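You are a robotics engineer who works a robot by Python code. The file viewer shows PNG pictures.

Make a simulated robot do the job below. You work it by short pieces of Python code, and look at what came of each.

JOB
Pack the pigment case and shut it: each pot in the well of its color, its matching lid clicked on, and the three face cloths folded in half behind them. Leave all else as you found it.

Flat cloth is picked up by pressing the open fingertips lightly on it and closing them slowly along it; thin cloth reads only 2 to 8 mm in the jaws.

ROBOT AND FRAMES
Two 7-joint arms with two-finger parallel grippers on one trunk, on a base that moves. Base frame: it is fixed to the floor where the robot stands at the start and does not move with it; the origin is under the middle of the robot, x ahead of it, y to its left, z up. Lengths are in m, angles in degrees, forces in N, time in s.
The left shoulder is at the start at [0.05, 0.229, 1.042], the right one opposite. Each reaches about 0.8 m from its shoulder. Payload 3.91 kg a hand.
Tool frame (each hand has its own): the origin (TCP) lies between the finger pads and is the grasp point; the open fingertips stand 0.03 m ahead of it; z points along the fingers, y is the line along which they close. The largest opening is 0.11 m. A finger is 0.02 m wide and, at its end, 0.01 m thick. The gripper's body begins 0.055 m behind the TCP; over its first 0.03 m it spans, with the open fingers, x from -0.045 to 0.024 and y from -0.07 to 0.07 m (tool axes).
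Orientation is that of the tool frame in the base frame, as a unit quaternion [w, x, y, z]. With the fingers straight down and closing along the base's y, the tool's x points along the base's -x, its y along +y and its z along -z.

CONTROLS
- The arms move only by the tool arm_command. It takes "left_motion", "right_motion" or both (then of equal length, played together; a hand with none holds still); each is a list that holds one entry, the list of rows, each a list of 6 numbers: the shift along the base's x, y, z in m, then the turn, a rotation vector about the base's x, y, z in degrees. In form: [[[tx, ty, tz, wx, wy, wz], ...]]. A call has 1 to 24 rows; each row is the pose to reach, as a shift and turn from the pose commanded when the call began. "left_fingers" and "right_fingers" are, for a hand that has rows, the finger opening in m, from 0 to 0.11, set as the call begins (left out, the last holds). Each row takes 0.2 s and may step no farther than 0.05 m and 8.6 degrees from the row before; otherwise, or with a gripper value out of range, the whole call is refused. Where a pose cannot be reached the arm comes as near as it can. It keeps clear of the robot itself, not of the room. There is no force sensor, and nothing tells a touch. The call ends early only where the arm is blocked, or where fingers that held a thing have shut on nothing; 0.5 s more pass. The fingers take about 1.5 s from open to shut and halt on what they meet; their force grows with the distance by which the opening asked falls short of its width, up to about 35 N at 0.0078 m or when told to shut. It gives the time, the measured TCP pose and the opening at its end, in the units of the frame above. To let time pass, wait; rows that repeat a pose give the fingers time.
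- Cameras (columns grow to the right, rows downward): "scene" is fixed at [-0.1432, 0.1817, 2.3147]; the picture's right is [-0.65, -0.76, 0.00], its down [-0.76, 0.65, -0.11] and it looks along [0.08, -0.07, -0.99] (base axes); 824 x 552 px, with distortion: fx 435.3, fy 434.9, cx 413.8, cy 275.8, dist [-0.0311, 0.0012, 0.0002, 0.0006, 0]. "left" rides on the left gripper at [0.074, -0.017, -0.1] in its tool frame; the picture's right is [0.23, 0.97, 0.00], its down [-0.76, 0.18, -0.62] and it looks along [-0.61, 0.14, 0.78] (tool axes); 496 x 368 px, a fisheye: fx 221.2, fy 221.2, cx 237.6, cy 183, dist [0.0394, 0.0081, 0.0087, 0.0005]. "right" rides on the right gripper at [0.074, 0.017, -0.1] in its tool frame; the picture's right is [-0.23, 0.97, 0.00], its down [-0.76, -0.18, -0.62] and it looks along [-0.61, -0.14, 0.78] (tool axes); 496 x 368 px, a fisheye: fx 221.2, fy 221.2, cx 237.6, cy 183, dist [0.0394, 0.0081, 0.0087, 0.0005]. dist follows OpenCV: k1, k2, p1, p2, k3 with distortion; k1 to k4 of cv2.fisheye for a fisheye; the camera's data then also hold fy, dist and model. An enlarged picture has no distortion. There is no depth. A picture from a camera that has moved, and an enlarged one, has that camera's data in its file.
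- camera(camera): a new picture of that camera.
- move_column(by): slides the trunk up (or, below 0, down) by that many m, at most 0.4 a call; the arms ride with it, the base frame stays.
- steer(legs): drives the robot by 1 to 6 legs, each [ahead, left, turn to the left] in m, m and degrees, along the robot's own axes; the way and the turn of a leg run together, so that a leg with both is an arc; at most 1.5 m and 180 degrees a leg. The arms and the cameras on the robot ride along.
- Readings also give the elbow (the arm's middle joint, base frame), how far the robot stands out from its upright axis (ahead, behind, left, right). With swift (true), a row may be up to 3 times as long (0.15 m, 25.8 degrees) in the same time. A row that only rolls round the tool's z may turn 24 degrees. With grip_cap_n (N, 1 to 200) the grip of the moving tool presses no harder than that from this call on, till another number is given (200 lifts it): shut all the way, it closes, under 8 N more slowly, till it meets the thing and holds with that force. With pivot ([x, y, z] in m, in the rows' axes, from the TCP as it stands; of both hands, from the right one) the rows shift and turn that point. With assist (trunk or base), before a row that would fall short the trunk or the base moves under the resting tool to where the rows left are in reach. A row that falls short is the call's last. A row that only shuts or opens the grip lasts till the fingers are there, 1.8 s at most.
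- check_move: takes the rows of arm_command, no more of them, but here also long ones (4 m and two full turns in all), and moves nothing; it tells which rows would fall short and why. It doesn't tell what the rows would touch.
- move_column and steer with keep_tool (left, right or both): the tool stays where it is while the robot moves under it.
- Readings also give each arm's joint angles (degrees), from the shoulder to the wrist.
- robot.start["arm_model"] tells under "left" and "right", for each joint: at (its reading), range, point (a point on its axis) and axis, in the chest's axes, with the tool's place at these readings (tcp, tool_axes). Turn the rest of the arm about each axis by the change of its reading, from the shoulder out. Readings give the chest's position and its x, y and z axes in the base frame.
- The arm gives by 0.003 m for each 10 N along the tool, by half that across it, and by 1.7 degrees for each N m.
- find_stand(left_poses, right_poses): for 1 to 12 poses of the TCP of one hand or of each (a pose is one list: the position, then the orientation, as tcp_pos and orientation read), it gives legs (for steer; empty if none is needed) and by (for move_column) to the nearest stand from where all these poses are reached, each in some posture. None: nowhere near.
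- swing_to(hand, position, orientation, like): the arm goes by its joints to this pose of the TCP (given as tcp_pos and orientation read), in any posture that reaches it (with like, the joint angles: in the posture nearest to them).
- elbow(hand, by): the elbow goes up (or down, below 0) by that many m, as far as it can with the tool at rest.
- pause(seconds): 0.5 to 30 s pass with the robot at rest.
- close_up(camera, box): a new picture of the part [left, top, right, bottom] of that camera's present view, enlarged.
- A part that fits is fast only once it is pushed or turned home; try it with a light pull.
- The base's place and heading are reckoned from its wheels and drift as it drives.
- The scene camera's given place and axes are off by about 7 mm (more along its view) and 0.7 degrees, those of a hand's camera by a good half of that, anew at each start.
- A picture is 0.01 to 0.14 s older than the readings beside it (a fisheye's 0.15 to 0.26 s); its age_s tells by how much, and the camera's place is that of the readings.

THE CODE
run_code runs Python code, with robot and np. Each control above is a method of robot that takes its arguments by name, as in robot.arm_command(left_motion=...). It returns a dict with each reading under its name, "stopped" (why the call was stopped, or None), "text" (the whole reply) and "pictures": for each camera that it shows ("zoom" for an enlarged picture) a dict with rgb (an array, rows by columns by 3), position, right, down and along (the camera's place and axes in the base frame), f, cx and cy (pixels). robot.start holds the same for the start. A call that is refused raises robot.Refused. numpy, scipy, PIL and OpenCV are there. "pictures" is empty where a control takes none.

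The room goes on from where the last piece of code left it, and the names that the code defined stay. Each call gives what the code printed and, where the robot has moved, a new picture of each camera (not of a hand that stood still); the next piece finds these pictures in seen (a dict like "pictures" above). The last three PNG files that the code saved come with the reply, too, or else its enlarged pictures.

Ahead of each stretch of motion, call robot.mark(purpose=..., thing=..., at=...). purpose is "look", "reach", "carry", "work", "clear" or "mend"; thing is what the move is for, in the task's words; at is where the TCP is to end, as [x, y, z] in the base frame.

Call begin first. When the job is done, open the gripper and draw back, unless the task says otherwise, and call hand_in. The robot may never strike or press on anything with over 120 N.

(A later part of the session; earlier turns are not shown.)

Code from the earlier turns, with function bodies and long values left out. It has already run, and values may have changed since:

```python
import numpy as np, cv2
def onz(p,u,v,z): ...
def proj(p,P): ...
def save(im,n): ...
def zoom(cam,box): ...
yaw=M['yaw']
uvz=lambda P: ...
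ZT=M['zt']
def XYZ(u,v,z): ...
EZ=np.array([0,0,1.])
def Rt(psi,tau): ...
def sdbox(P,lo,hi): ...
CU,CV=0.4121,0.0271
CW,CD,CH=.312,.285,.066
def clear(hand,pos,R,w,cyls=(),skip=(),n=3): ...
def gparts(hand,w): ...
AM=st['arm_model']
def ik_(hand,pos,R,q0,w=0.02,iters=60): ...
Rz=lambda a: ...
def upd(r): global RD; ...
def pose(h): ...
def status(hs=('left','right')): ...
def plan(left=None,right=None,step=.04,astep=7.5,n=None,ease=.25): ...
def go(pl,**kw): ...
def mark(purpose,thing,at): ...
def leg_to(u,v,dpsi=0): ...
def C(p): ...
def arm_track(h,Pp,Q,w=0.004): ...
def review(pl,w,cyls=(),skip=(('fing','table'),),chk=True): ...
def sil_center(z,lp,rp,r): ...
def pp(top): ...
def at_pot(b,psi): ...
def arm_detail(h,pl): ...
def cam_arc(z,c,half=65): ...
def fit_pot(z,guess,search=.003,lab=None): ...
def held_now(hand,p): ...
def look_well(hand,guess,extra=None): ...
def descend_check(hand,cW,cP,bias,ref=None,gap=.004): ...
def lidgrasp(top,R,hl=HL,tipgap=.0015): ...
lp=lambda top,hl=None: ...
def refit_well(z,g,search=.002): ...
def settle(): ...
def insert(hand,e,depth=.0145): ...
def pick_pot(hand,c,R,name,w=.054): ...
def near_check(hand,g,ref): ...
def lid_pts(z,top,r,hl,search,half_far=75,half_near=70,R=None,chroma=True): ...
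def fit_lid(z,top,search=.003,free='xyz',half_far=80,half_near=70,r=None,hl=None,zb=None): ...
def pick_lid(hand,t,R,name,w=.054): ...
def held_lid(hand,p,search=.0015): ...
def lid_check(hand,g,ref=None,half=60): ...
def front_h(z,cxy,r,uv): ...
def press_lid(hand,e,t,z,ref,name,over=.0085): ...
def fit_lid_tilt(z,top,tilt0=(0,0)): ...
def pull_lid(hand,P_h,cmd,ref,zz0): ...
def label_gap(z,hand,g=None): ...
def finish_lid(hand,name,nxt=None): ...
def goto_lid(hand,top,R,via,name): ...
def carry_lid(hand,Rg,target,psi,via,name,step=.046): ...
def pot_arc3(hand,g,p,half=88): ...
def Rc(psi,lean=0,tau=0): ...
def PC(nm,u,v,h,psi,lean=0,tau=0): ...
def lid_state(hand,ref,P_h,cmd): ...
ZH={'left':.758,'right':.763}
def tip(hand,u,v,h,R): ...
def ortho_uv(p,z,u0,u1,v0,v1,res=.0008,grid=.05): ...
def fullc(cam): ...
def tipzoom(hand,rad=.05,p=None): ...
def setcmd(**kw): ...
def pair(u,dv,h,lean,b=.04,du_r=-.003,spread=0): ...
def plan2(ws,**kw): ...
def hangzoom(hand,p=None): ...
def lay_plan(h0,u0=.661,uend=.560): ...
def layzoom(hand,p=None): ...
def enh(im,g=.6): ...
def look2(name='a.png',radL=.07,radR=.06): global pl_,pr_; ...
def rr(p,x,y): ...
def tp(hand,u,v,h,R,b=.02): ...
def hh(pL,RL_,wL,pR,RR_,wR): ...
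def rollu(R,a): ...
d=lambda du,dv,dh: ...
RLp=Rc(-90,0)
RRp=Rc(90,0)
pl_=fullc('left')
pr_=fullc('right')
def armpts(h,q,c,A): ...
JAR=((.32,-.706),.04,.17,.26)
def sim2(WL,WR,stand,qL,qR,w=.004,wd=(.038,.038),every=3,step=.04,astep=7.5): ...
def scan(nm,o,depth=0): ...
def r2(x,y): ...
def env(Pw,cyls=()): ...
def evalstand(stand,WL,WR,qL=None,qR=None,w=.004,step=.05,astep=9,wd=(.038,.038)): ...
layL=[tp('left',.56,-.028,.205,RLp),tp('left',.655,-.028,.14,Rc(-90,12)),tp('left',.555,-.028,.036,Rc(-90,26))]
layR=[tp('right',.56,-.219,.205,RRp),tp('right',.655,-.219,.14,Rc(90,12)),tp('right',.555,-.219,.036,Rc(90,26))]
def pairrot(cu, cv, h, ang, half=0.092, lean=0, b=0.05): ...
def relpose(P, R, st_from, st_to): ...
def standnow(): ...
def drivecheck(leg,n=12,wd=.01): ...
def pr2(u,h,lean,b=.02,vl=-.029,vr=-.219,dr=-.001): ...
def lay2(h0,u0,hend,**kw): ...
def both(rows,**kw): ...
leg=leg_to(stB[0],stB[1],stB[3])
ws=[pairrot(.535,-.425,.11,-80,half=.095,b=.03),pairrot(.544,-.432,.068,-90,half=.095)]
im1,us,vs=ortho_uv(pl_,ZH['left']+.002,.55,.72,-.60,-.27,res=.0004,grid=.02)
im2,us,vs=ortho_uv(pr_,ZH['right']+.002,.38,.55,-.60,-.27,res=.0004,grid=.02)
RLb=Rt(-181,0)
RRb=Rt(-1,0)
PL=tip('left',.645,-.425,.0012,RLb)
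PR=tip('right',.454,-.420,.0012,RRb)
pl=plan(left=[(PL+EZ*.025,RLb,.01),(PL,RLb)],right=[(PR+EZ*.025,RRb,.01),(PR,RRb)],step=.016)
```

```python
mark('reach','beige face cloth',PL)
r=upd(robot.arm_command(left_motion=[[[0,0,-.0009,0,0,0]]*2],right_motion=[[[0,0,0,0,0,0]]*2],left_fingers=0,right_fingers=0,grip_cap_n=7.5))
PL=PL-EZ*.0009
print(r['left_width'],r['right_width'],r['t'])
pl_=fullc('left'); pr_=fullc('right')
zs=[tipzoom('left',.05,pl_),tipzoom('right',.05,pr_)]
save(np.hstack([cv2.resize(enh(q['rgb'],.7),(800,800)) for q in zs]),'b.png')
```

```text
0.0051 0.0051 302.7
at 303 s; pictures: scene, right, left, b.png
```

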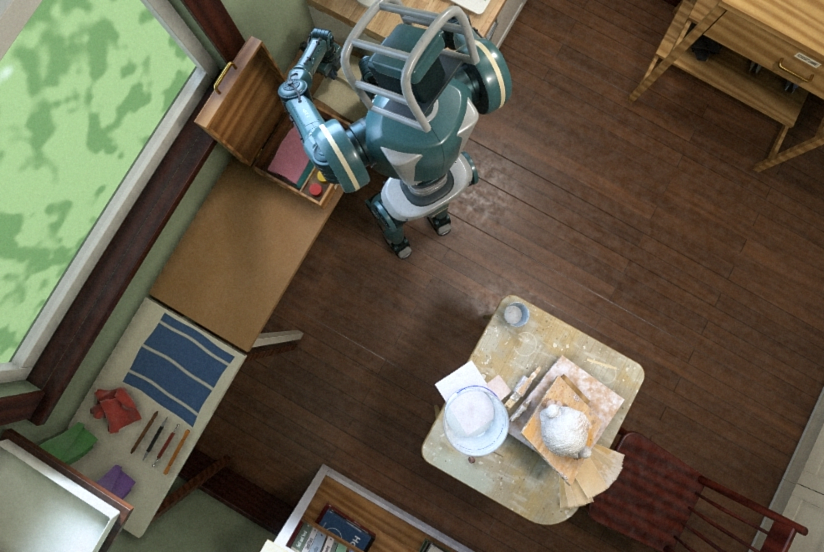

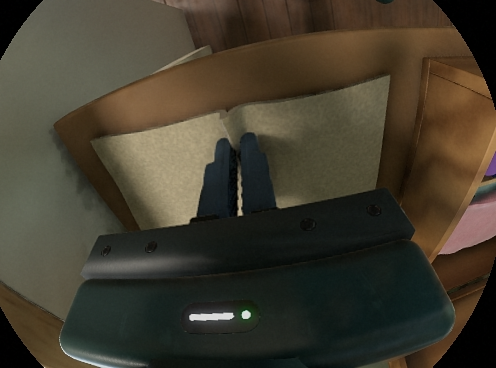

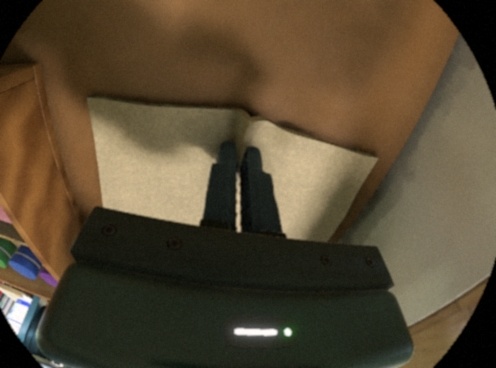

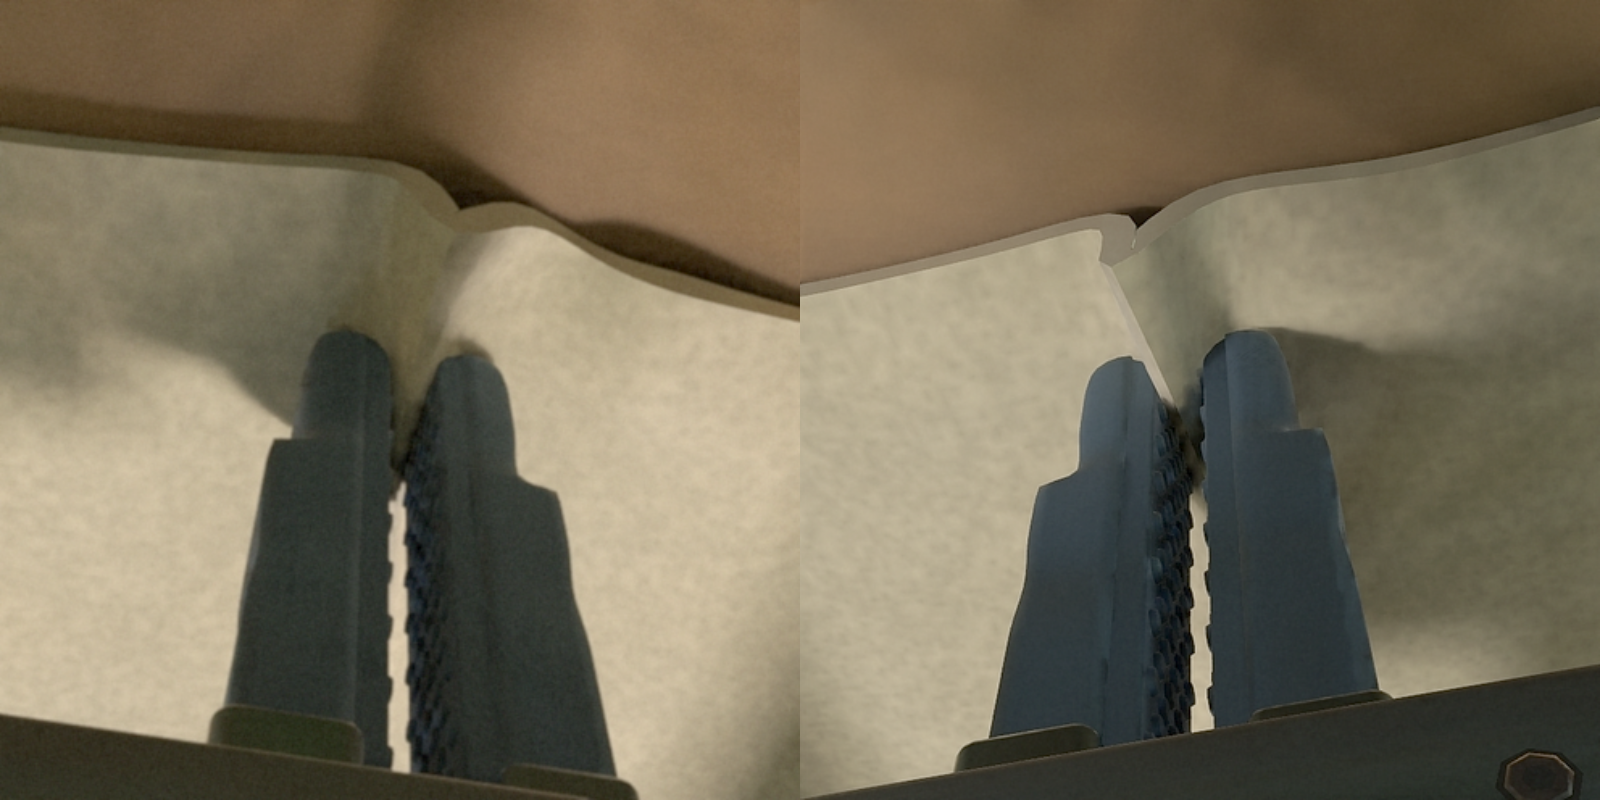

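```python
setcmd(left=PL,right=PR)
sn=standnow(); stL=(.145,-.128,1.24,-11.3)
TL=relpose(tip('left',.578,-.029,.21,RLp),RLp,sn,stL); TR=relpose(tip('right',.577,-.219,.21,RRp),RRp,sn,stL)
cE=uvz((TL[0]+TR[0])/2)[:2]; aE=sn[3]-stL[3]; c0=uvz((PL+PR)/2)[:2]; a0=-91.4; print(cE,aE,c0)
ws=[pairrot(*c0,.06,a0,half=.0953,b=.0),pairrot(*c0,.135,a0,half=.095,b=.03)]
for s,h in [(.15,.185),(.35,.205),(.55,.21),(.78,.21),(1,.21)]:
    sc=min(1,s*1.15); c=c0+(cE-c0)*sc; ws.append(pairrot(*c,h,a0+(aE-a0)*s,half=.095,b=.015))
pl=plan2(ws,step=.035,astep=7.5); review(pl,.006,cyls=[JAR])
print([round(np.linalg.norm((a-b)[:2]),4) for a,b in zip(pl['left'][1],pl['right'][1])])
for i in range(0,len(pl['left'][1]),2): print(i,(uvz(pl['left'][1][i])-[0,0,ZT+.03]).round(3),(uvz(pl['right'][1][i])-[0,0,ZT+.035]).round(3))
t,q=arm_track('right',*pl['right'][1:]); print([(x[0],x[1],x[4]) for x in t[::2]])
```

```text
[ 0.5575 -0.3406] -18.123043646291094 [ 0.5495 -0.4225]
left 19 rows; hand [((0.0102, 'cam', 'lid'), 9), ((0.0119, 'cam', 'lid'), 10)] | arm (0.074, 'lid', 32, np.float64(0.0), [0.59, -0.12, 1.18]) min joint margin 27 max err 0.0 q end [ 81  49 -89 115  82 -87 -12]
right 19 rows; hand [((0.0813, 'body', 'cab'), 3), ((0.0814, 'body', 'cab'), 2)] | arm (0.065, 'cab', 37, np.float64(0.0), [0.24, -0.62, 1.06]) min joint margin 22 max err 0.0 q end [ 85  15 -92  91  85 -86 -25]
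every row is in reach
[np.float64(0.191), np.float64(0.191), np.float64(0.1908), np.float64(0.1906), np.float64(0.1904), np.float64(0.19), np.float64(0.1891), np.float64(0.1886), np.float64(0.188), np.float64(0.1883), np.float64(0.188), np.float64(0.1878), np.float64(0.1876), np.float64(0.1882), np.float64(0.1882), np.float64(0.1881), np.float64(0.1888), np.float64(0.1897), np.float64(0.19)]
0 [ 0.645 -0.425  0.005] [ 0.454 -0.42   0.006]
2 [ 0.645 -0.425  0.034] [ 0.454 -0.42   0.034]
4 [ 0.645 -0.425  0.091] [ 0.454 -0.42   0.09 ]
6 [ 0.645 -0.412  0.156] [ 0.456 -0.422  0.157]
8 [ 0.642 -0.373  0.196] [ 0.462 -0.427  0.197]
10 [ 0.634 -0.332  0.209] [ 0.473 -0.429  0.209]
12 [ 0.621 -0.295  0.212] [ 0.49  -0.429  0.212]
14 [ 0.604 -0.266  0.212] [ 0.51  -0.429  0.212]
16 [ 0.591 -0.254  0.212] [ 0.523 -0.43   0.212]
18 [ 0.587 -0.25   0.212] [ 0.528 -0.431  0.212]
[(0.065, 'cab', [0.24, -0.62, 1.06]), (0.082, 'cab', [0.25, -0.63, 1.07]), (0.109, 'cab', [0.25, -0.64, 1.1]), (0.113, 'fan', [0.27, -0.65, 1.13]), (0.102, 'fan', [0.27, -0.66, 1.17]), (0.094, 'fan', [0.28, -0.66, 1.19]), (0.085, 'fan', [0.29, -0.65, 1.2]), (0.077, 'fan', [0.3, -0.64, 1.21]), (0.072, 'fan', [0.31, -0.64, 1.21]), (0.07, 'fan', [0.31, -0.64, 1.21])]
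at 303 s; pictures: scene
```

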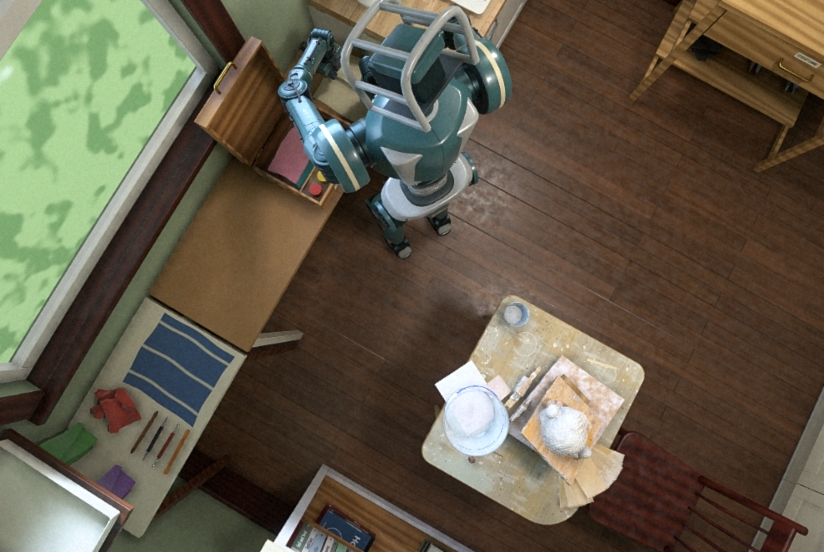

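```python
ws=[pairrot(*c0,.06,a0,half=.0953,b=.0),pairrot(c0[0]-.004,c0[1],.135,a0,half=.095,b=.03)]
for s,h,du in [(.13,.185,-.028),(.33,.205,-.046),(.55,.21,-.042),(.78,.21,-.022),(1,.21,0)]:
    c=c0+(cE-c0)*s+[du,0]; ws.append(pairrot(*c,h,a0+(aE-a0)*s,half=.095,b=.015))
pl=plan2(ws,step=.035,astep=7.5); review(pl,.006,cyls=[JAR],chk=True)
cl=min(clear('left',p,R,.006,(),(('fing','table'),),1)[0][0] for p,R in list(zip(pl['left'][1],pl['left'][2].as_matrix())))
assert cl>.035
mark('carry','beige face cloth',pl['left'][1][-1])
go(pl); status(); look2()
leg=leg_to(.14,-.125,-11.5); drivecheck(leg)
zs=[hangzoom('left',pl_),hangzoom('right',pr_)]
save(np.hstack([cv2.resize(enh(q['rgb'],.7),(800,800)) for q in zs]),'b.png')
```

```text
left 19 rows; hand [((0.0504, 'cam', 'lid'), 9), ((0.0548, 'cam', 'lid'), 8)] | arm (0.077, 'lid', 32, np.float64(0.0), [0.57, -0.15, 1.13]) min joint margin 27 max err 0.0 q end [ 81  49 -90 115  82 -87 -12]
right 19 rows; hand [((0.0813, 'body', 'cab'), 3), ((0.0814, 'body', 'cab'), 2)] | arm (0.065, 'cab', 37, np.float64(0.0), [0.24, -0.62, 1.06]) min joint margin 21 max err 0.0 q end [ 85  15 -92  91  85 -86 -25]
every row is in reach
left uvh [ 0.5868 -0.2507  0.2414] yaw/tilt/roll [-107.9    0.4    0.1] w 0.0048 q [ 80  49 -89 115  82 -87 -12] elbow [0.6  0.05 1.21]
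right uvh [ 0.5277 -0.4308  0.2467] yaw/tilt/roll [72.1 -0.2 -0.5] w 0.0048 q [ 78  15 -84  92  78 -93 -26] elbow [ 0.31 -0.63  1.18]
t 306.8 base [0.209, -0.1466, -9.3] chest [0.209, -0.1471, 1.2424]
drive [-0.0351, 0.0776, 17.95] [(0.072, 'lid', 'left', np.float64(0.17)), (0.072, 'lid', 'left', np.float64(0.25)), (0.072, 'lid', 'left', np.float64(0.33))] end [ 0.14  -0.125  0.   ]
at 307 s; pictures: scene, right, left, a.png, b.png
```

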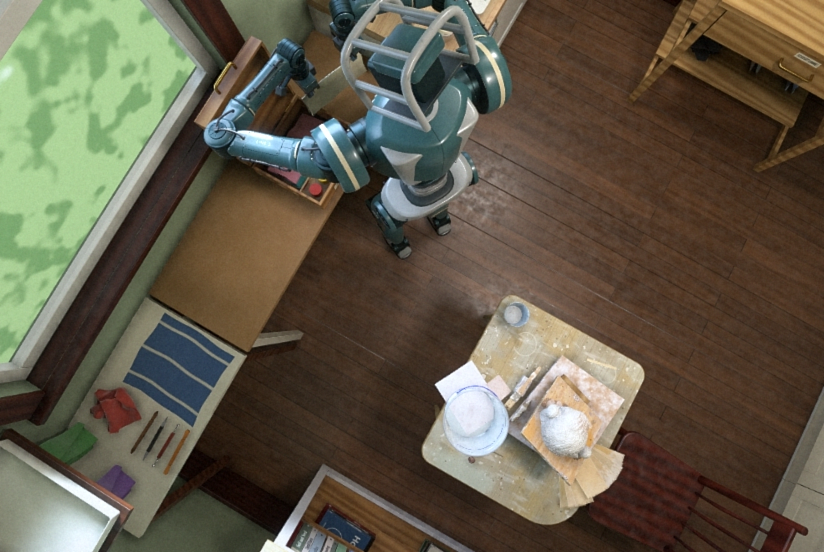

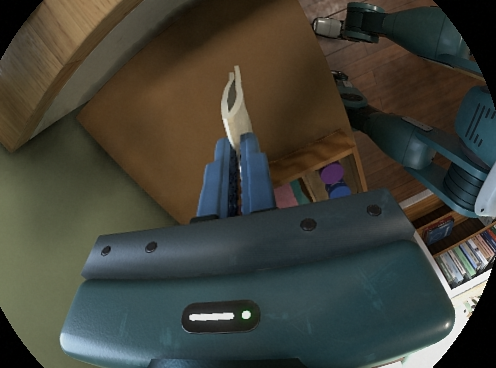

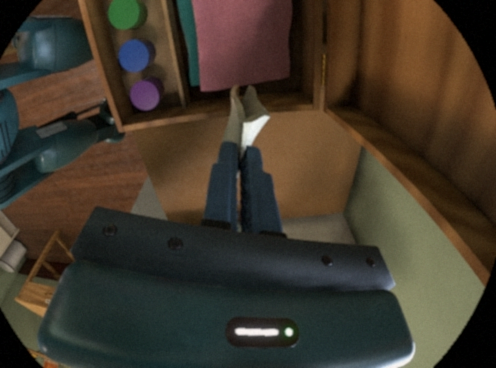

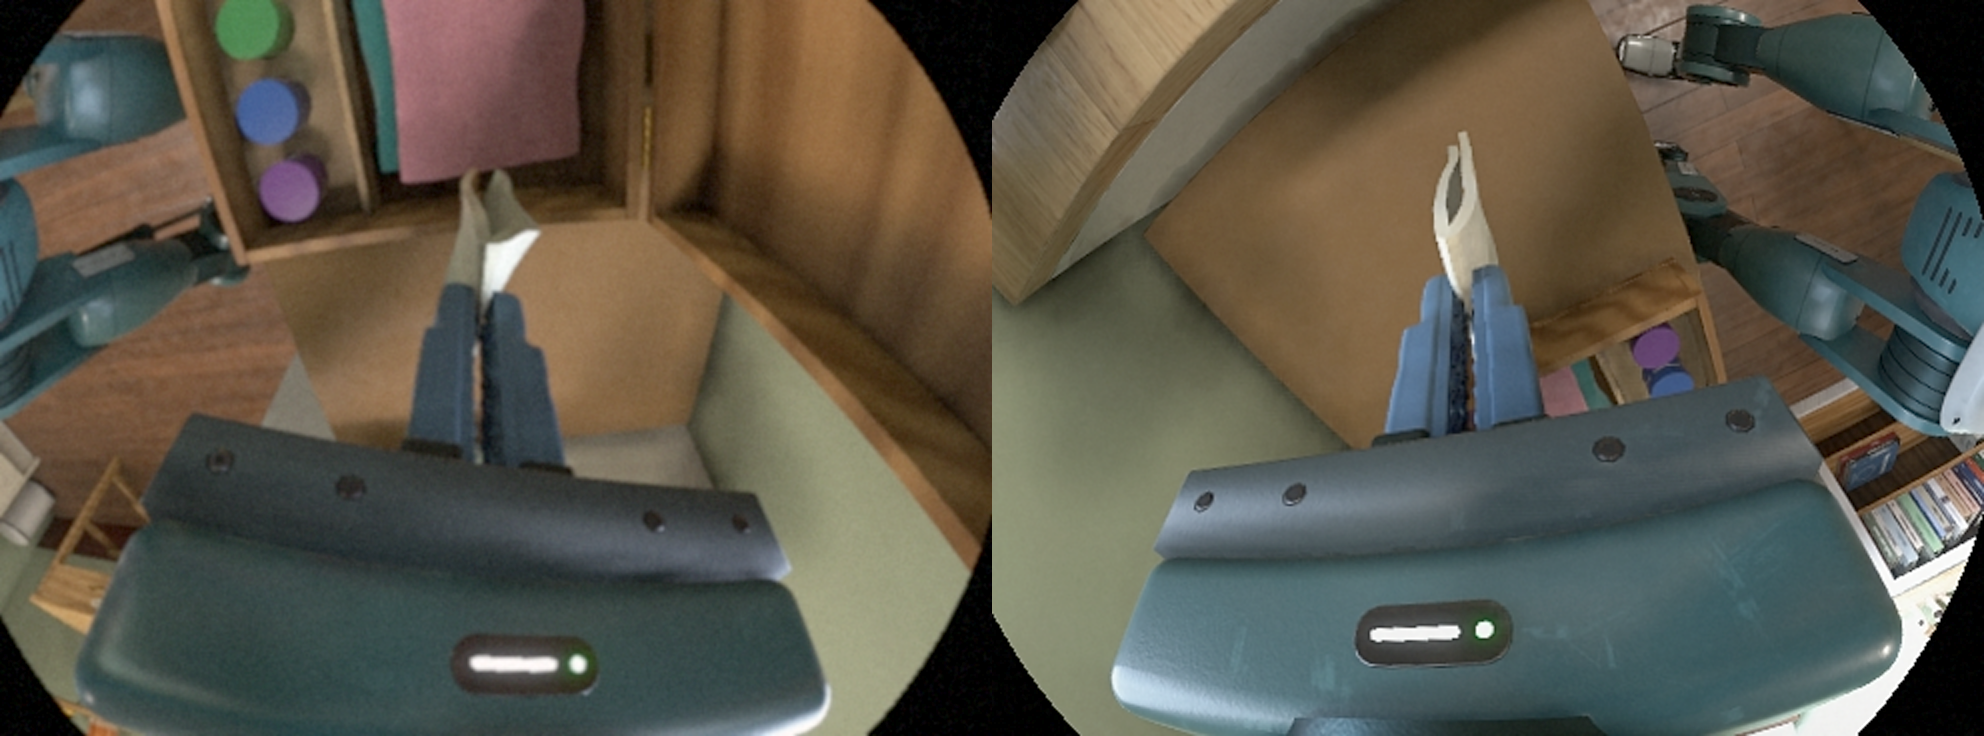

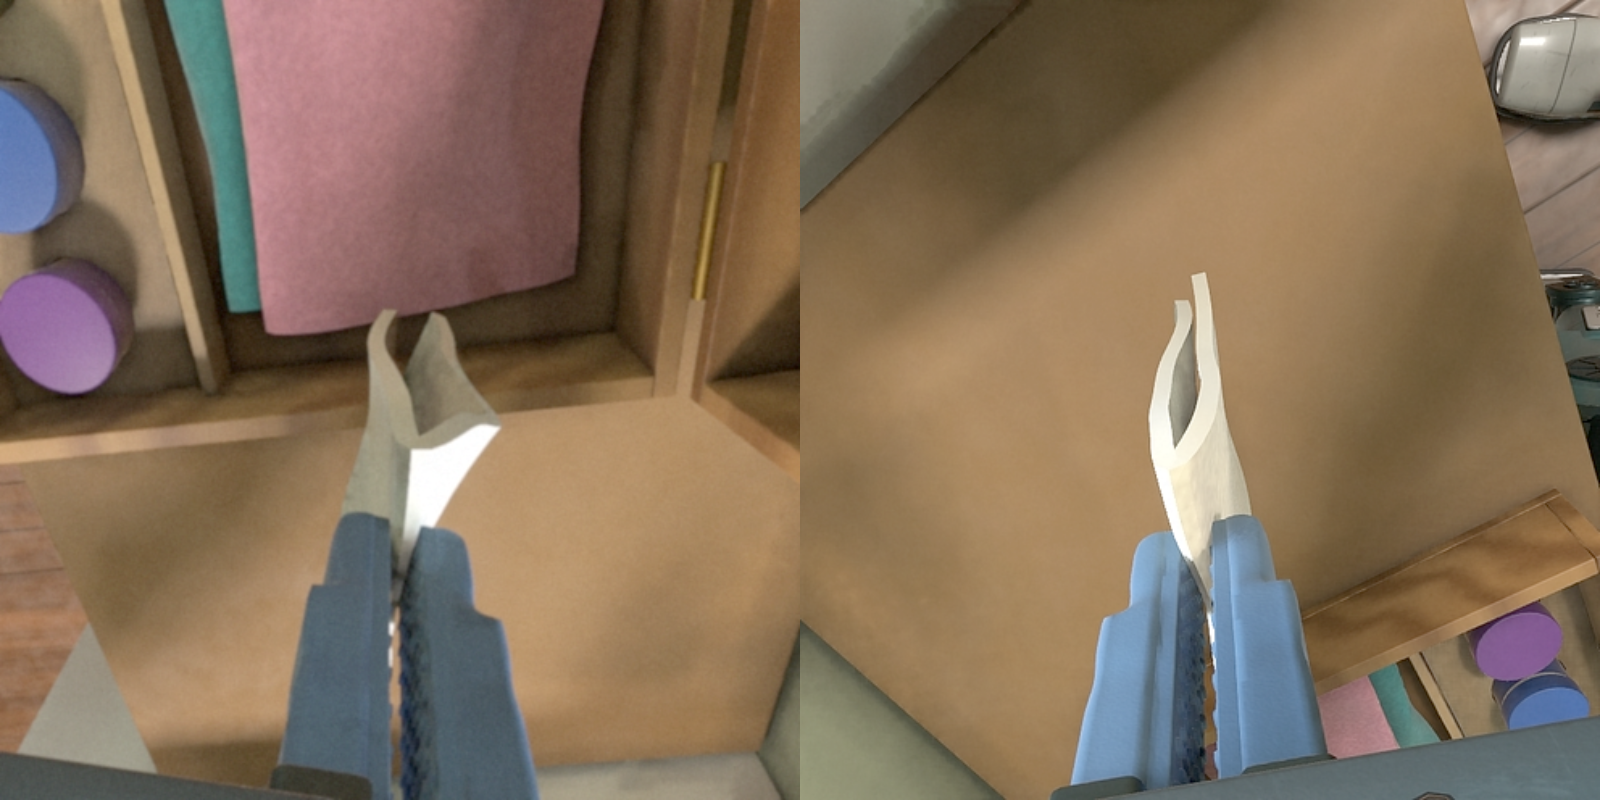

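```python
ps_=fullc('scene')
zh=zoom('scene',[196,44,262,110]); zh['cam']='scene'
zl=zoom('scene',[180,25,330,175]); zl['cam']='scene'
save(zh['rgb'],'a.png'); save(zl['rgb'],'b.png'); print(zh['rgb'].shape,zl['rgb'].shape)
print(CU,CV,CW,CD,CH)
for h in ('left','right'): print(h,np.round(AM[h]['point'],3).tolist(),AM[h]['at'])
```

```text
(549, 824, 3) (549, 824, 3)
0.4121 0.0271 0.312 0.285 0.066
left [[0.05, 0.165, 0.0], [0.05, 0.229, 0.0], [0.067, 0.288, 0.07], [0.121, 0.415, 0.238], [0.195, 0.366, 0.28], [0.343, 0.237, 0.336], [0.343, 0.237, 0.281]] [-13.73, 140.24, 50.36, 93.94, 142.68, -105.67, 41.12]
right [[0.05, -0.165, 0.0], [0.05, -0.229, 0.0], [0.1, -0.262, 0.071], [0.224, -0.321, 0.24], [0.271, -0.239, 0.268], [0.347, -0.052, 0.294], [0.346, -0.052, 0.239]] [145.0, 20.78, -103.41, 91.61, -38.76, 97.28, -112.05]
at 307 s; pictures: a.png, b.png
```

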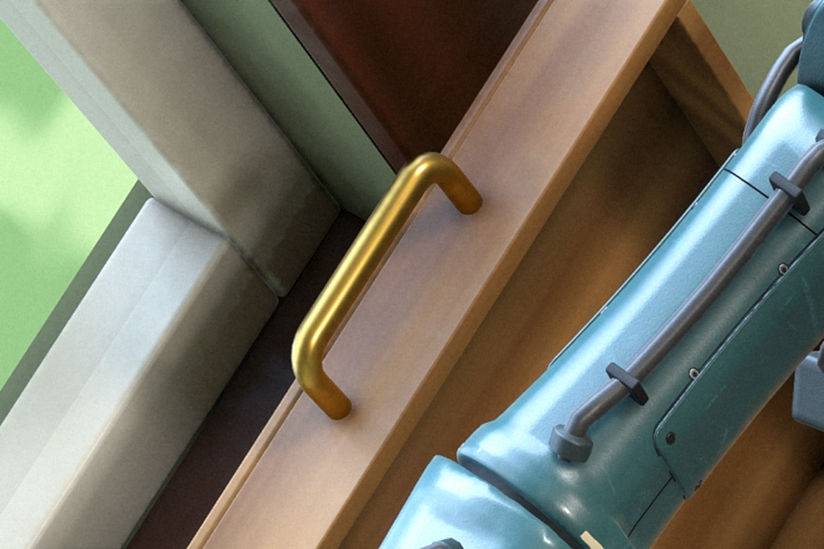

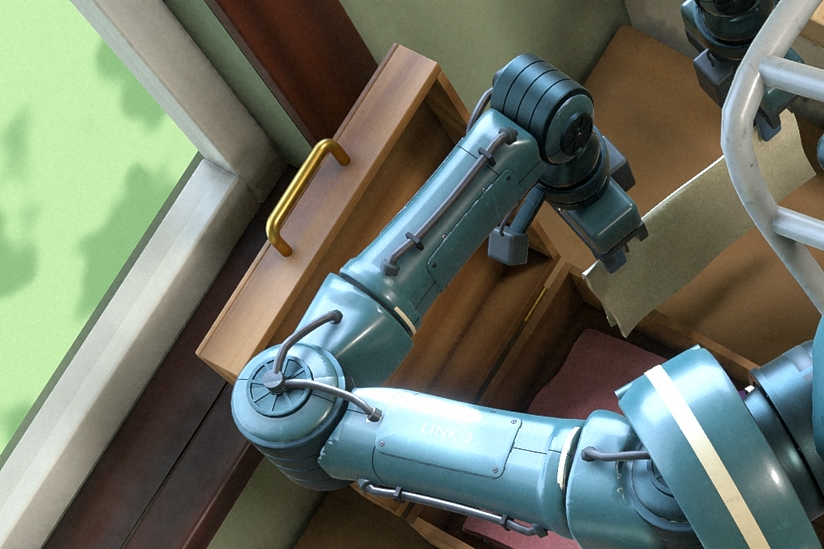

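```python
A=C(zl); B=C(zh)
for z in (1.09,1.10,1.11):
    a,b,c_=[uvz(onz(A,*xy,z)) for xy in ((196,352),(394,43),(438,65))]; print(z,a.round(4),b.round(4),c_.round(4),np.linalg.norm(a-b).round(4))
# model: hinge (hu,hh), angle a; the face lies 0.285 out
from scipy.optimize import least_squares
def lidpt(x,r,e,v): 
    a=np.radians(x[0]); return XYZ(x[1]-r*np.cos(a)+e*np.sin(a),v,ZT+x[2]+r*np.sin(a)+e*np.cos(a))
def res(x):
    ang,hu,hh_,th,e0,so,v0,half,vl=x; o=[]
    for cam,(r,e,v),xy in [(A,(.285,th,vl),(196,352)),(A,(.285,th,vl-.312),(394,43)),(A,(.285,0,vl-.312),(438,65)),
        (B,(.285,e0,v0-half),(468,203)),(B,(.285,e0,v0+half),(338,407)),(B,(.285+so,e0,v0-half+.008),(416,176)),(B,(.285+so,e0,v0+half-.008),(308,345))]:
        o+=list((proj(cam,lidpt(x,r,e,v)[None])[0]-xy)*(1 if cam is A else .5))
    return o+[(hu-.699)*1000,(hh_-.067)*1000]
s=least_squares(res,[96.5,.699,.067,.042,.02,.03,-.129,.045,.027]); print(s.x.round(4),np.round(s.fun,1))
print('bar',uvz(lidpt(s.x,.285+s.x[5],s.x[4],s.x[6])).round(4))
P1,P2=onz(B,361,249,1.13),onz(B,386,265,1.13); print('bar dia ~',np.linalg.norm(P1-P2))
```

```text
1.09 [0.7871 0.0236 1.09  ] [ 0.7871 -0.2901  1.09  ] [ 0.7442 -0.2914  1.09  ] 0.3137
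1.1 [0.7801 0.0252 1.1   ] [ 0.7801 -0.286   1.1   ] [ 0.7376 -0.2873  1.1   ] 0.3112
1.11 [0.7731 0.0268 1.11  ] [ 0.7731 -0.2818  1.11  ] [ 0.7309 -0.2831  1.11  ] 0.3086
[97.0108  0.699   0.0666  0.0465  0.0258  0.027  -0.1296  0.0451  0.0262] [-0.5  0.9  0.   0.1  0.5 -1.1 -0.5  0.6 -0.2 -0.1  0.6 -0.5  0.1 -0.
 -0.  -0.4]
bar [ 0.7626 -0.1296  1.1296]
bar dia ~ 0.011078077036913037
at 307 s; pictures: none, as the robot has not moved
```

```python
HG=np.array([.699-.004,.0666]); HR,HE,HV=.312,.025,-.1296
def bar(ang,hand='left',dv=0): 
    a=np.radians(ang); return XYZ(HG[0]-HR*np.cos(a)+HE*np.sin(a),HV+{'left':.002,'right':.007}[hand]+dv,ZH[hand]+HG[1]+HR*np.sin(a)+HE*np.cos(a))
def barpose(ang,L,hand,dp=.014):
    R=Rc(-90 if hand=='left' else 90,L); return bar(ang,hand)-R[:,2]*(.03-dp),R
def arcsim(hand,stand,L0,L1,q0,verbose=False):
    c=XYZ(*stand[:3]); A=Rz(yaw+np.radians(stand[3])); q=np.array(q0,float); m=99; em=0; tr=9; fan=9; qs=[]
    for i,ang in enumerate(np.linspace(97,0,14)):
        p,R=barpose(ang,L0+(L1-L0)*(97-ang)/97,hand)
        q,e,mg,el=ik_(hand,A.T@(p-c),A.T@R,q,w=.004,iters=60 if i==0 else 16); m=min(m,mg); em=max(em,e); qs.append(q.round().astype(int))
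        P,rad=armpts(hand,q,c,A); G=np.vstack(list(gparts(hand,.01).values()))[::7]@R.T+p
        fan=min(fan,(env(P)['fan']-rad).min())
        Q=(np.vstack([P[8:],G])-c)@A; rr_=np.r_[rad[8:],np.zeros(len(G))]
        tr=min(tr,(sdbox(Q,(-.12,-.15,-.35),(.125,.15,.1))-rr_).min())
    print(hand,stand,'L',L0,L1,'margin %d err %.3f trunk %.3f fan %.3f'%(m,em,tr,fan),qs[0],qs[-1])
q0=[80,25,-90,100,70,-80,0]
for st_ in [(.14,-.125,1.24,-11.5),(.10,-.125,1.24,-11.5),(.08,-.125,1.24,-11.5),(.10,-.125,1.24,0),(.08,-.10,1.24,0),(.10,-.16,1.24,-15)]:
    for hand in ('left','right'):
        for L0,L1 in ((20,15),(30,25)): arcsim(hand,st_,L0,L1,q0)
```

```text
left (0.14, -0.125, 1.24, -11.5) L 20 15 margin 7 err 0.000 trunk 0.006 fan 0.429 [ 99  23 -89  75  79 -88 -27] [  76   10 -124  128   45  -83   51]
left (0.14, -0.125, 1.24, -11.5) L 30 25 margin 4 err 0.000 trunk -0.027 fan 0.430 [ 98  26 -89  85  69 -85 -19] [  77    2 -130  128   40  -91   62]
right (0.14, -0.125, 1.24, -11.5) L 20 15 margin 2 err 0.000 trunk 0.005 fan 0.147 [ 98 -20 -83  30  78 -83 -51] [  76   -4 -120  117   50  -79   31]
right (0.14, -0.125, 1.24, -11.5) L 30 25 margin 11 err 0.000 trunk -0.028 fan 0.150 [ 97 -11 -86  51  70 -78 -38] [  76   -8 -125  119   40  -85   40]
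left (0.1, -0.125, 1.24, -11.5) L 20 15 margin 11 err 0.000 trunk 0.046 fan 0.429 [ 98  18 -87  61  78 -86 -35] [  74   17 -119  125   45  -82   41]
left (0.1, -0.125, 1.24, -11.5) L 30 25 margin 8 err 0.000 trunk 0.012 fan 0.430 [ 97  22 -88  73  68 -82 -27] [  75   11 -125  126   37  -90   50]
right (0.1, -0.125, 1.24, -11.5) L 20 15 margin 2 err 0.097 trunk 0.045 fan 0.154 [ 98 -20 -83  16  78 -80 -59] [  75    0 -116  111   51  -78   21]
right (0.1, -0.125, 1.24, -11.5) L 30 25 margin 0 err 0.000 trunk 0.012 fan 0.157 [ 97 -23 -83  24  71 -73 -53] [  74   -3 -120  114   39  -83   30]
left (0.08, -0.125, 1.24, -11.5) L 20 15 margin 14 err 0.000 trunk 0.065 fan 0.429 [ 97  15 -86  53  77 -86 -40] [  73   20 -117  123   45  -81   36]
left (0.08, -0.125, 1.24, -11.5) L 30 25 margin 10 err 0.000 trunk 0.032 fan 0.430 [ 96  20 -87  67  68 -81 -31] [  74   15 -122  124   36  -89   45]
right (0.08, -0.125, 1.24, -11.5) L 20 15 margin 0 err 1.382 trunk 0.073 fan 0.270 [ 98 -18 -84  16  78 -79 -59] [ 168  -23  -94    2   70 -106 -172]
right (0.08, -0.125, 1.24, -11.5) L 30 25 margin 0 err 0.117 trunk 0.031 fan 0.164 [ 98 -23 -82   8  72 -70 -62] [  73   -1 -118  112   39  -82   26]
left (0.1, -0.125, 1.24, 0) L 20 15 margin 18 err 0.000 trunk 0.050 fan 0.429 [ 97  -5 -85  37  77 -84 -48] [  75    8 -118  118   48  -80   31]
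left (0.1, -0.125, 1.24, 0) L 30 25 margin 16 err 0.000 trunk 0.016 fan 0.430 [ 96   2 -86  55  69 -78 -36] [  74    4 -123  120   38  -86   40]
right (0.1, -0.125, 1.24, 0) L 20 15 margin 17 err 0.000 trunk 0.050 fan 0.143 [ 98  -5 -84  36  77 -84 -48] [  76    8 -118  118   49  -80   31]
right (0.1, -0.125, 1.24, 0) L 30 25 margin 15 err 0.000 trunk 0.016 fan 0.145 [ 97   2 -86  55  69 -79 -36] [  76    4 -123  120   39  -86   41]
left (0.08, -0.1, 1.24, 0) L 20 15 margin 6 err 0.011 trunk 0.070 fan 0.429 [ 97 -16 -82  16  75 -81 -57] [  74    5 -115  111   50  -79   27]
left (0.08, -0.1, 1.24, 0) L 30 25 margin 16 err 0.000 trunk 0.036 fan 0.430 [ 96  -7 -85  39  69 -76 -43] [  74    2 -120  114   40  -85   36]
right (0.08, -0.1, 1.24, 0) L 20 15 margin 16 err 0.000 trunk 0.070 fan 0.146 [ 97  -6 -83  29  77 -83 -55] [  74   15 -115  119   47  -80   25]
right (0.08, -0.1, 1.24, 0) L 30 25 margin 14 err 0.000 trunk 0.036 fan 0.149 [ 96   3 -85  50  69 -77 -42] [  74   12 -120  122   35  -86   34]
left (0.1, -0.16, 1.24, -15) L 20 15 margin 3 err 0.000 trunk 0.033 fan 0.429 [ 98  30 -88  72  78 -87 -34] [  71   28 -120  131   39  -84   41]
left (0.1, -0.16, 1.24, -15) L 30 25 margin 0 err 0.000 trunk 0.001 fan 0.430 [ 97  34 -88  82  68 -83 -26] [  71   21 -126  132   30  -93   50]
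right (0.1, -0.16, 1.24, -15) L 20 15 margin 0 err 1.370 trunk 0.042 fan 0.231 [ 98 -20 -83  16  78 -80 -56] [ 170  -23  -91    2   72 -110 -172]
right (0.1, -0.16, 1.24, -15) L 30 25 margin 0 err 1.554 trunk 0.011 fan 0.249 [100 -23 -80   2  74 -69 -66] [ 170  -23  -82    2   74  -77 -172]
at 307 s; pictures: none, as the robot has not moved
```

```python
stF=(.09,-.125,1.24,-10)
evalstand(stF,layL,layR); arcsim('left',stF,20,15,q0)
leg=leg_to(stF[0],stF[1],stF[3]); drivecheck(leg)
PE=relpose(*pose('left'),stF,standnow())
mark('carry','beige face cloth',PE[0])
r=upd(robot.steer(legs=[leg])); settle(); status(); print(standnow()); look2()
im1,us,vs=ortho_uv(pl_,ZH['left']+.066,.39,.72,-.14,.06,res=.0004,grid=.02)
im2,us,vs=ortho_uv(pr_,ZH['right']+.066,.39,.72,-.32,-.12,res=.0004,grid=.02)
save(enh(np.hstack([im1,im2]),.8),'c.png')
```

```text
(0.09, -0.125, 1.24, -10) aa 0.081 
   L [  59   42 -101  108   28  -69    5] {'m': 33, 'e': 0, 'c': (0.08, 'lid'), 'fan': 0.517, 'el': [0.42, 0.25, 1.11]} 
   R [  64   17 -104   91   36  -64   -8] {'m': 31, 'e': 0, 'c': (0.081, 'lid'), 'fan': 0.126, 'el': [0.35, -0.48, 1.11]}
left (0.09, -0.125, 1.24, -10) L 20 15 margin 13 err 0.000 trunk 0.056 fan 0.429 [ 97  14 -87  55  77 -86 -39] [  74   17 -118  123   46  -81   37]
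drive [-0.0814, 0.0612, 19.45] [(0.073, 'fan', 'right', np.float64(0.0)), (0.074, 'lid', 'left', np.float64(0.0)), (0.077, 'lid', 'left', np.float64(0.08))] end [ 0.09  -0.125  0.   ]
left uvh [ 0.5203 -0.0153  0.2413] yaw/tilt/roll [-88.5   0.3   0.1] w 0.0048 q [ 80  49 -89 115  82 -87 -12] elbow [0.43 0.27 1.21]
right uvh [ 0.5253 -0.2048  0.2466] yaw/tilt/roll [91.5 -0.3 -0. ] w 0.0048 q [ 78  15 -84  92  78 -94 -26] elbow [ 0.39 -0.47  1.18]
t 309.7 base [0.1286, -0.0876, 10.3] chest [0.1285, -0.0863, 1.2423]
(np.float64(0.0909022371308492), np.float64(-0.12528656466120724), np.float64(1.2423), np.float64(-9.805071579151281))
at 310 s; pictures: scene, right, left, a.png, c.png
```

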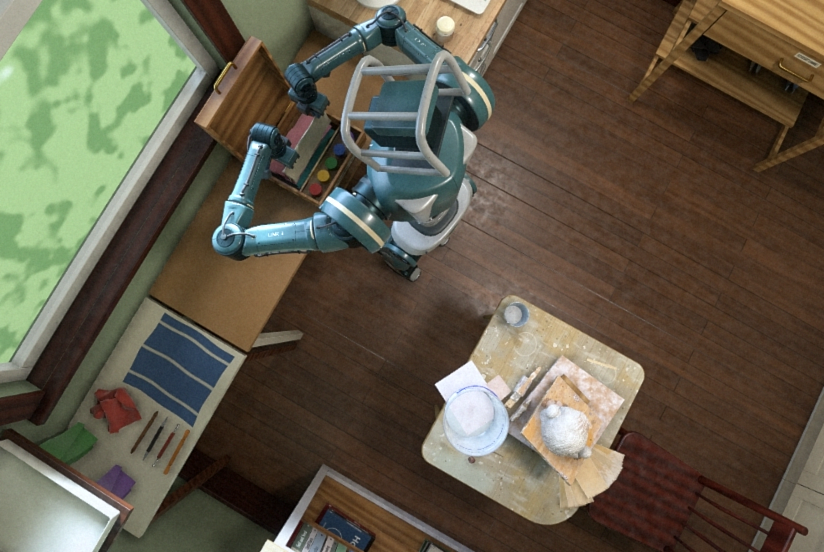

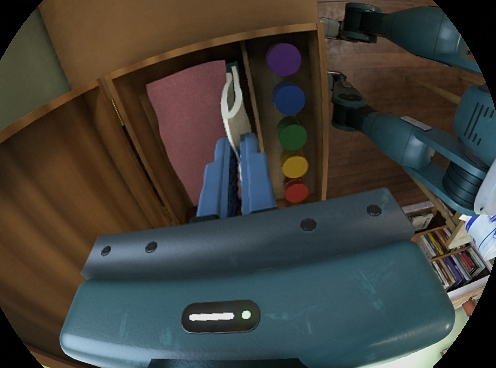

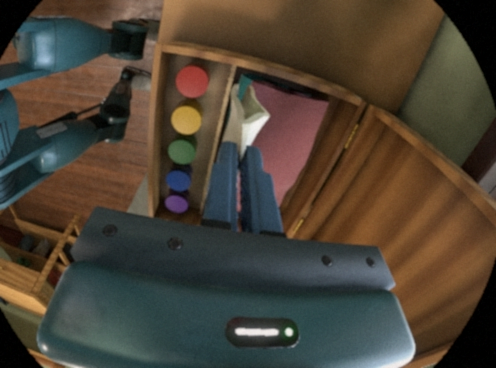

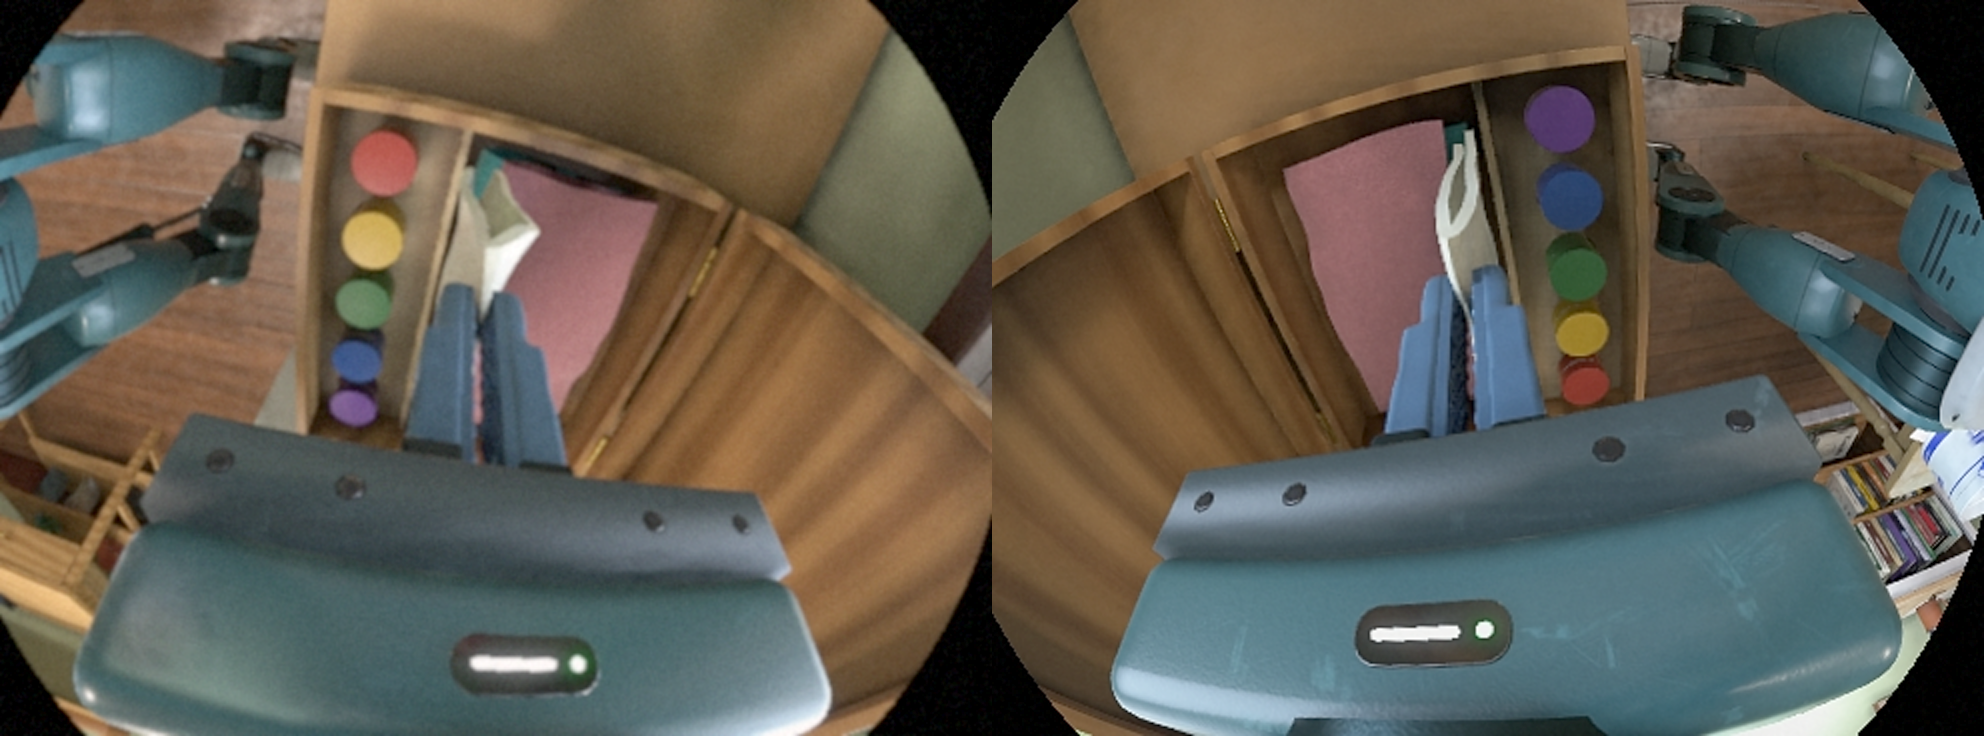

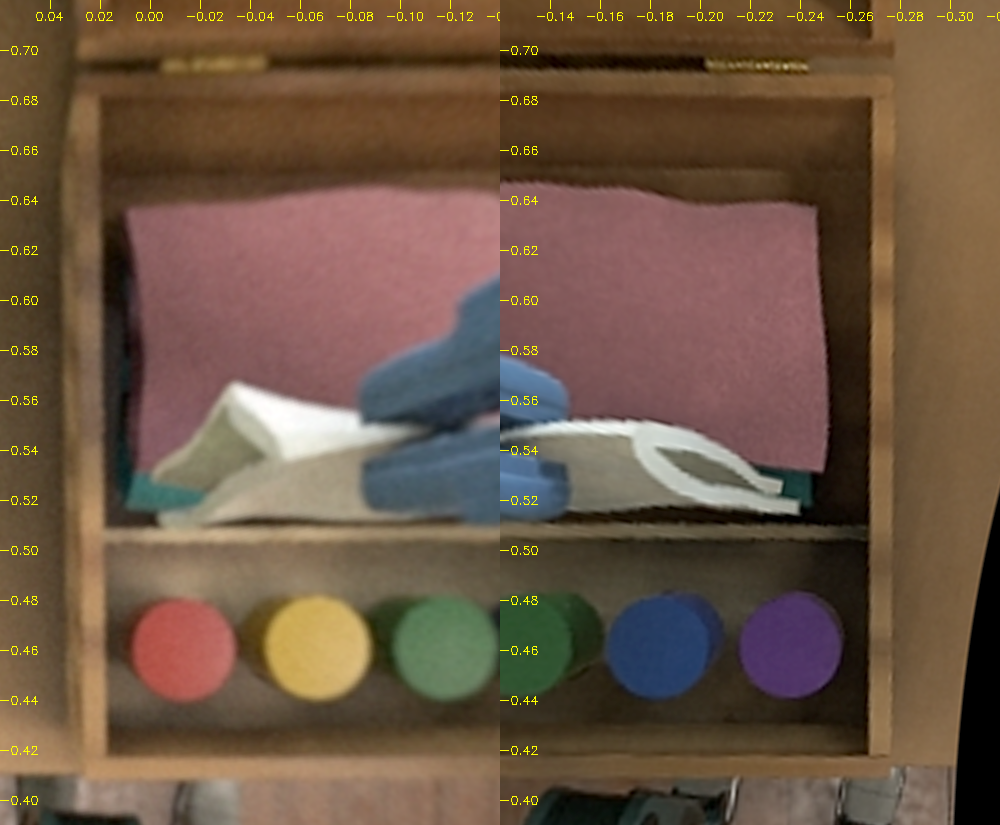

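```python
u0=.655; h0=.018; kw=dict(vl=-.026,vr=-.216)
plA=plan2([pr2(.625,.192,7,.04,**kw),pr2(u0,h0+.127,12,**kw)],step=.024,astep=4); review(plA,.006,chk=False)
mark('carry','beige face cloth',plA['left'][1][-1])
go(plA); look2()
zs=[hangzoom('left',pl_),hangzoom('right',pr_)]
save(np.hstack([cv2.resize(enh(q['rgb'],.7),(800,800)) for q in zs]),'b.png')
plB=plan2(lay2(h0,u0,.049,**kw),step=.015,astep=4); review(plB,.028); status()
```

```text
left 9 rows; hand [((0.0225, 'body', 'lid'), 8), ((0.025, 'body', 'lid'), 7)] | arm (0.066, 'lid', 41, np.float64(0.0), [0.45, 0.22, 1.18]) min joint margin 29 max err 0.0 q end [ 76  38 -92  89  68 -74 -26]
right 9 rows; hand [((0.0241, 'body', 'lid'), 8), ((0.0264, 'body', 'lid'), 7)] | arm (0.068, 'lid', 29, np.float64(0.0), [0.4, -0.42, 1.17]) min joint margin 22 max err 0.0 q end [ 76   6 -90  63  69 -75 -40]
left 14 rows; hand [((0.0171, 'fing', 'div'), 13), ((0.0189, 'fing', 'div'), 12)] | arm (0.067, 'lid', 41, np.float64(0.0), [0.45, 0.22, 1.18]) min joint margin 35 max err 0.0 q end [ 57  43 -95 109  33 -71   0]
right 14 rows; hand [((0.0181, 'fing', 'div'), 13), ((0.0199, 'fing', 'div'), 12)] | arm (0.069, 'lid', 29, np.float64(0.0), [0.39, -0.42, 1.16]) min joint margin 29 max err 0.0 q end [ 59  18 -94  92  37 -71 -15]
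every row is in reach
left uvh [ 0.6489 -0.0262  0.1761] yaw/tilt/roll [-90.1  -0.   11.9] w 0.0048 q [ 76  38 -92  89  68 -74 -26] elbow [0.45 0.22 1.18]
right uvh [ 0.6479 -0.2166  0.1818] yaw/tilt/roll [ 89.9  -0.2 -12. ] w 0.0048 q [ 74   6 -86  64  66 -77 -41] elbow [ 0.39 -0.42  1.16]
t 312.9 base [0.1286, -0.0876, 10.3] chest [0.1285, -0.0863, 1.2418]
at 313 s; pictures: scene, right, left, a.png, b.png
```

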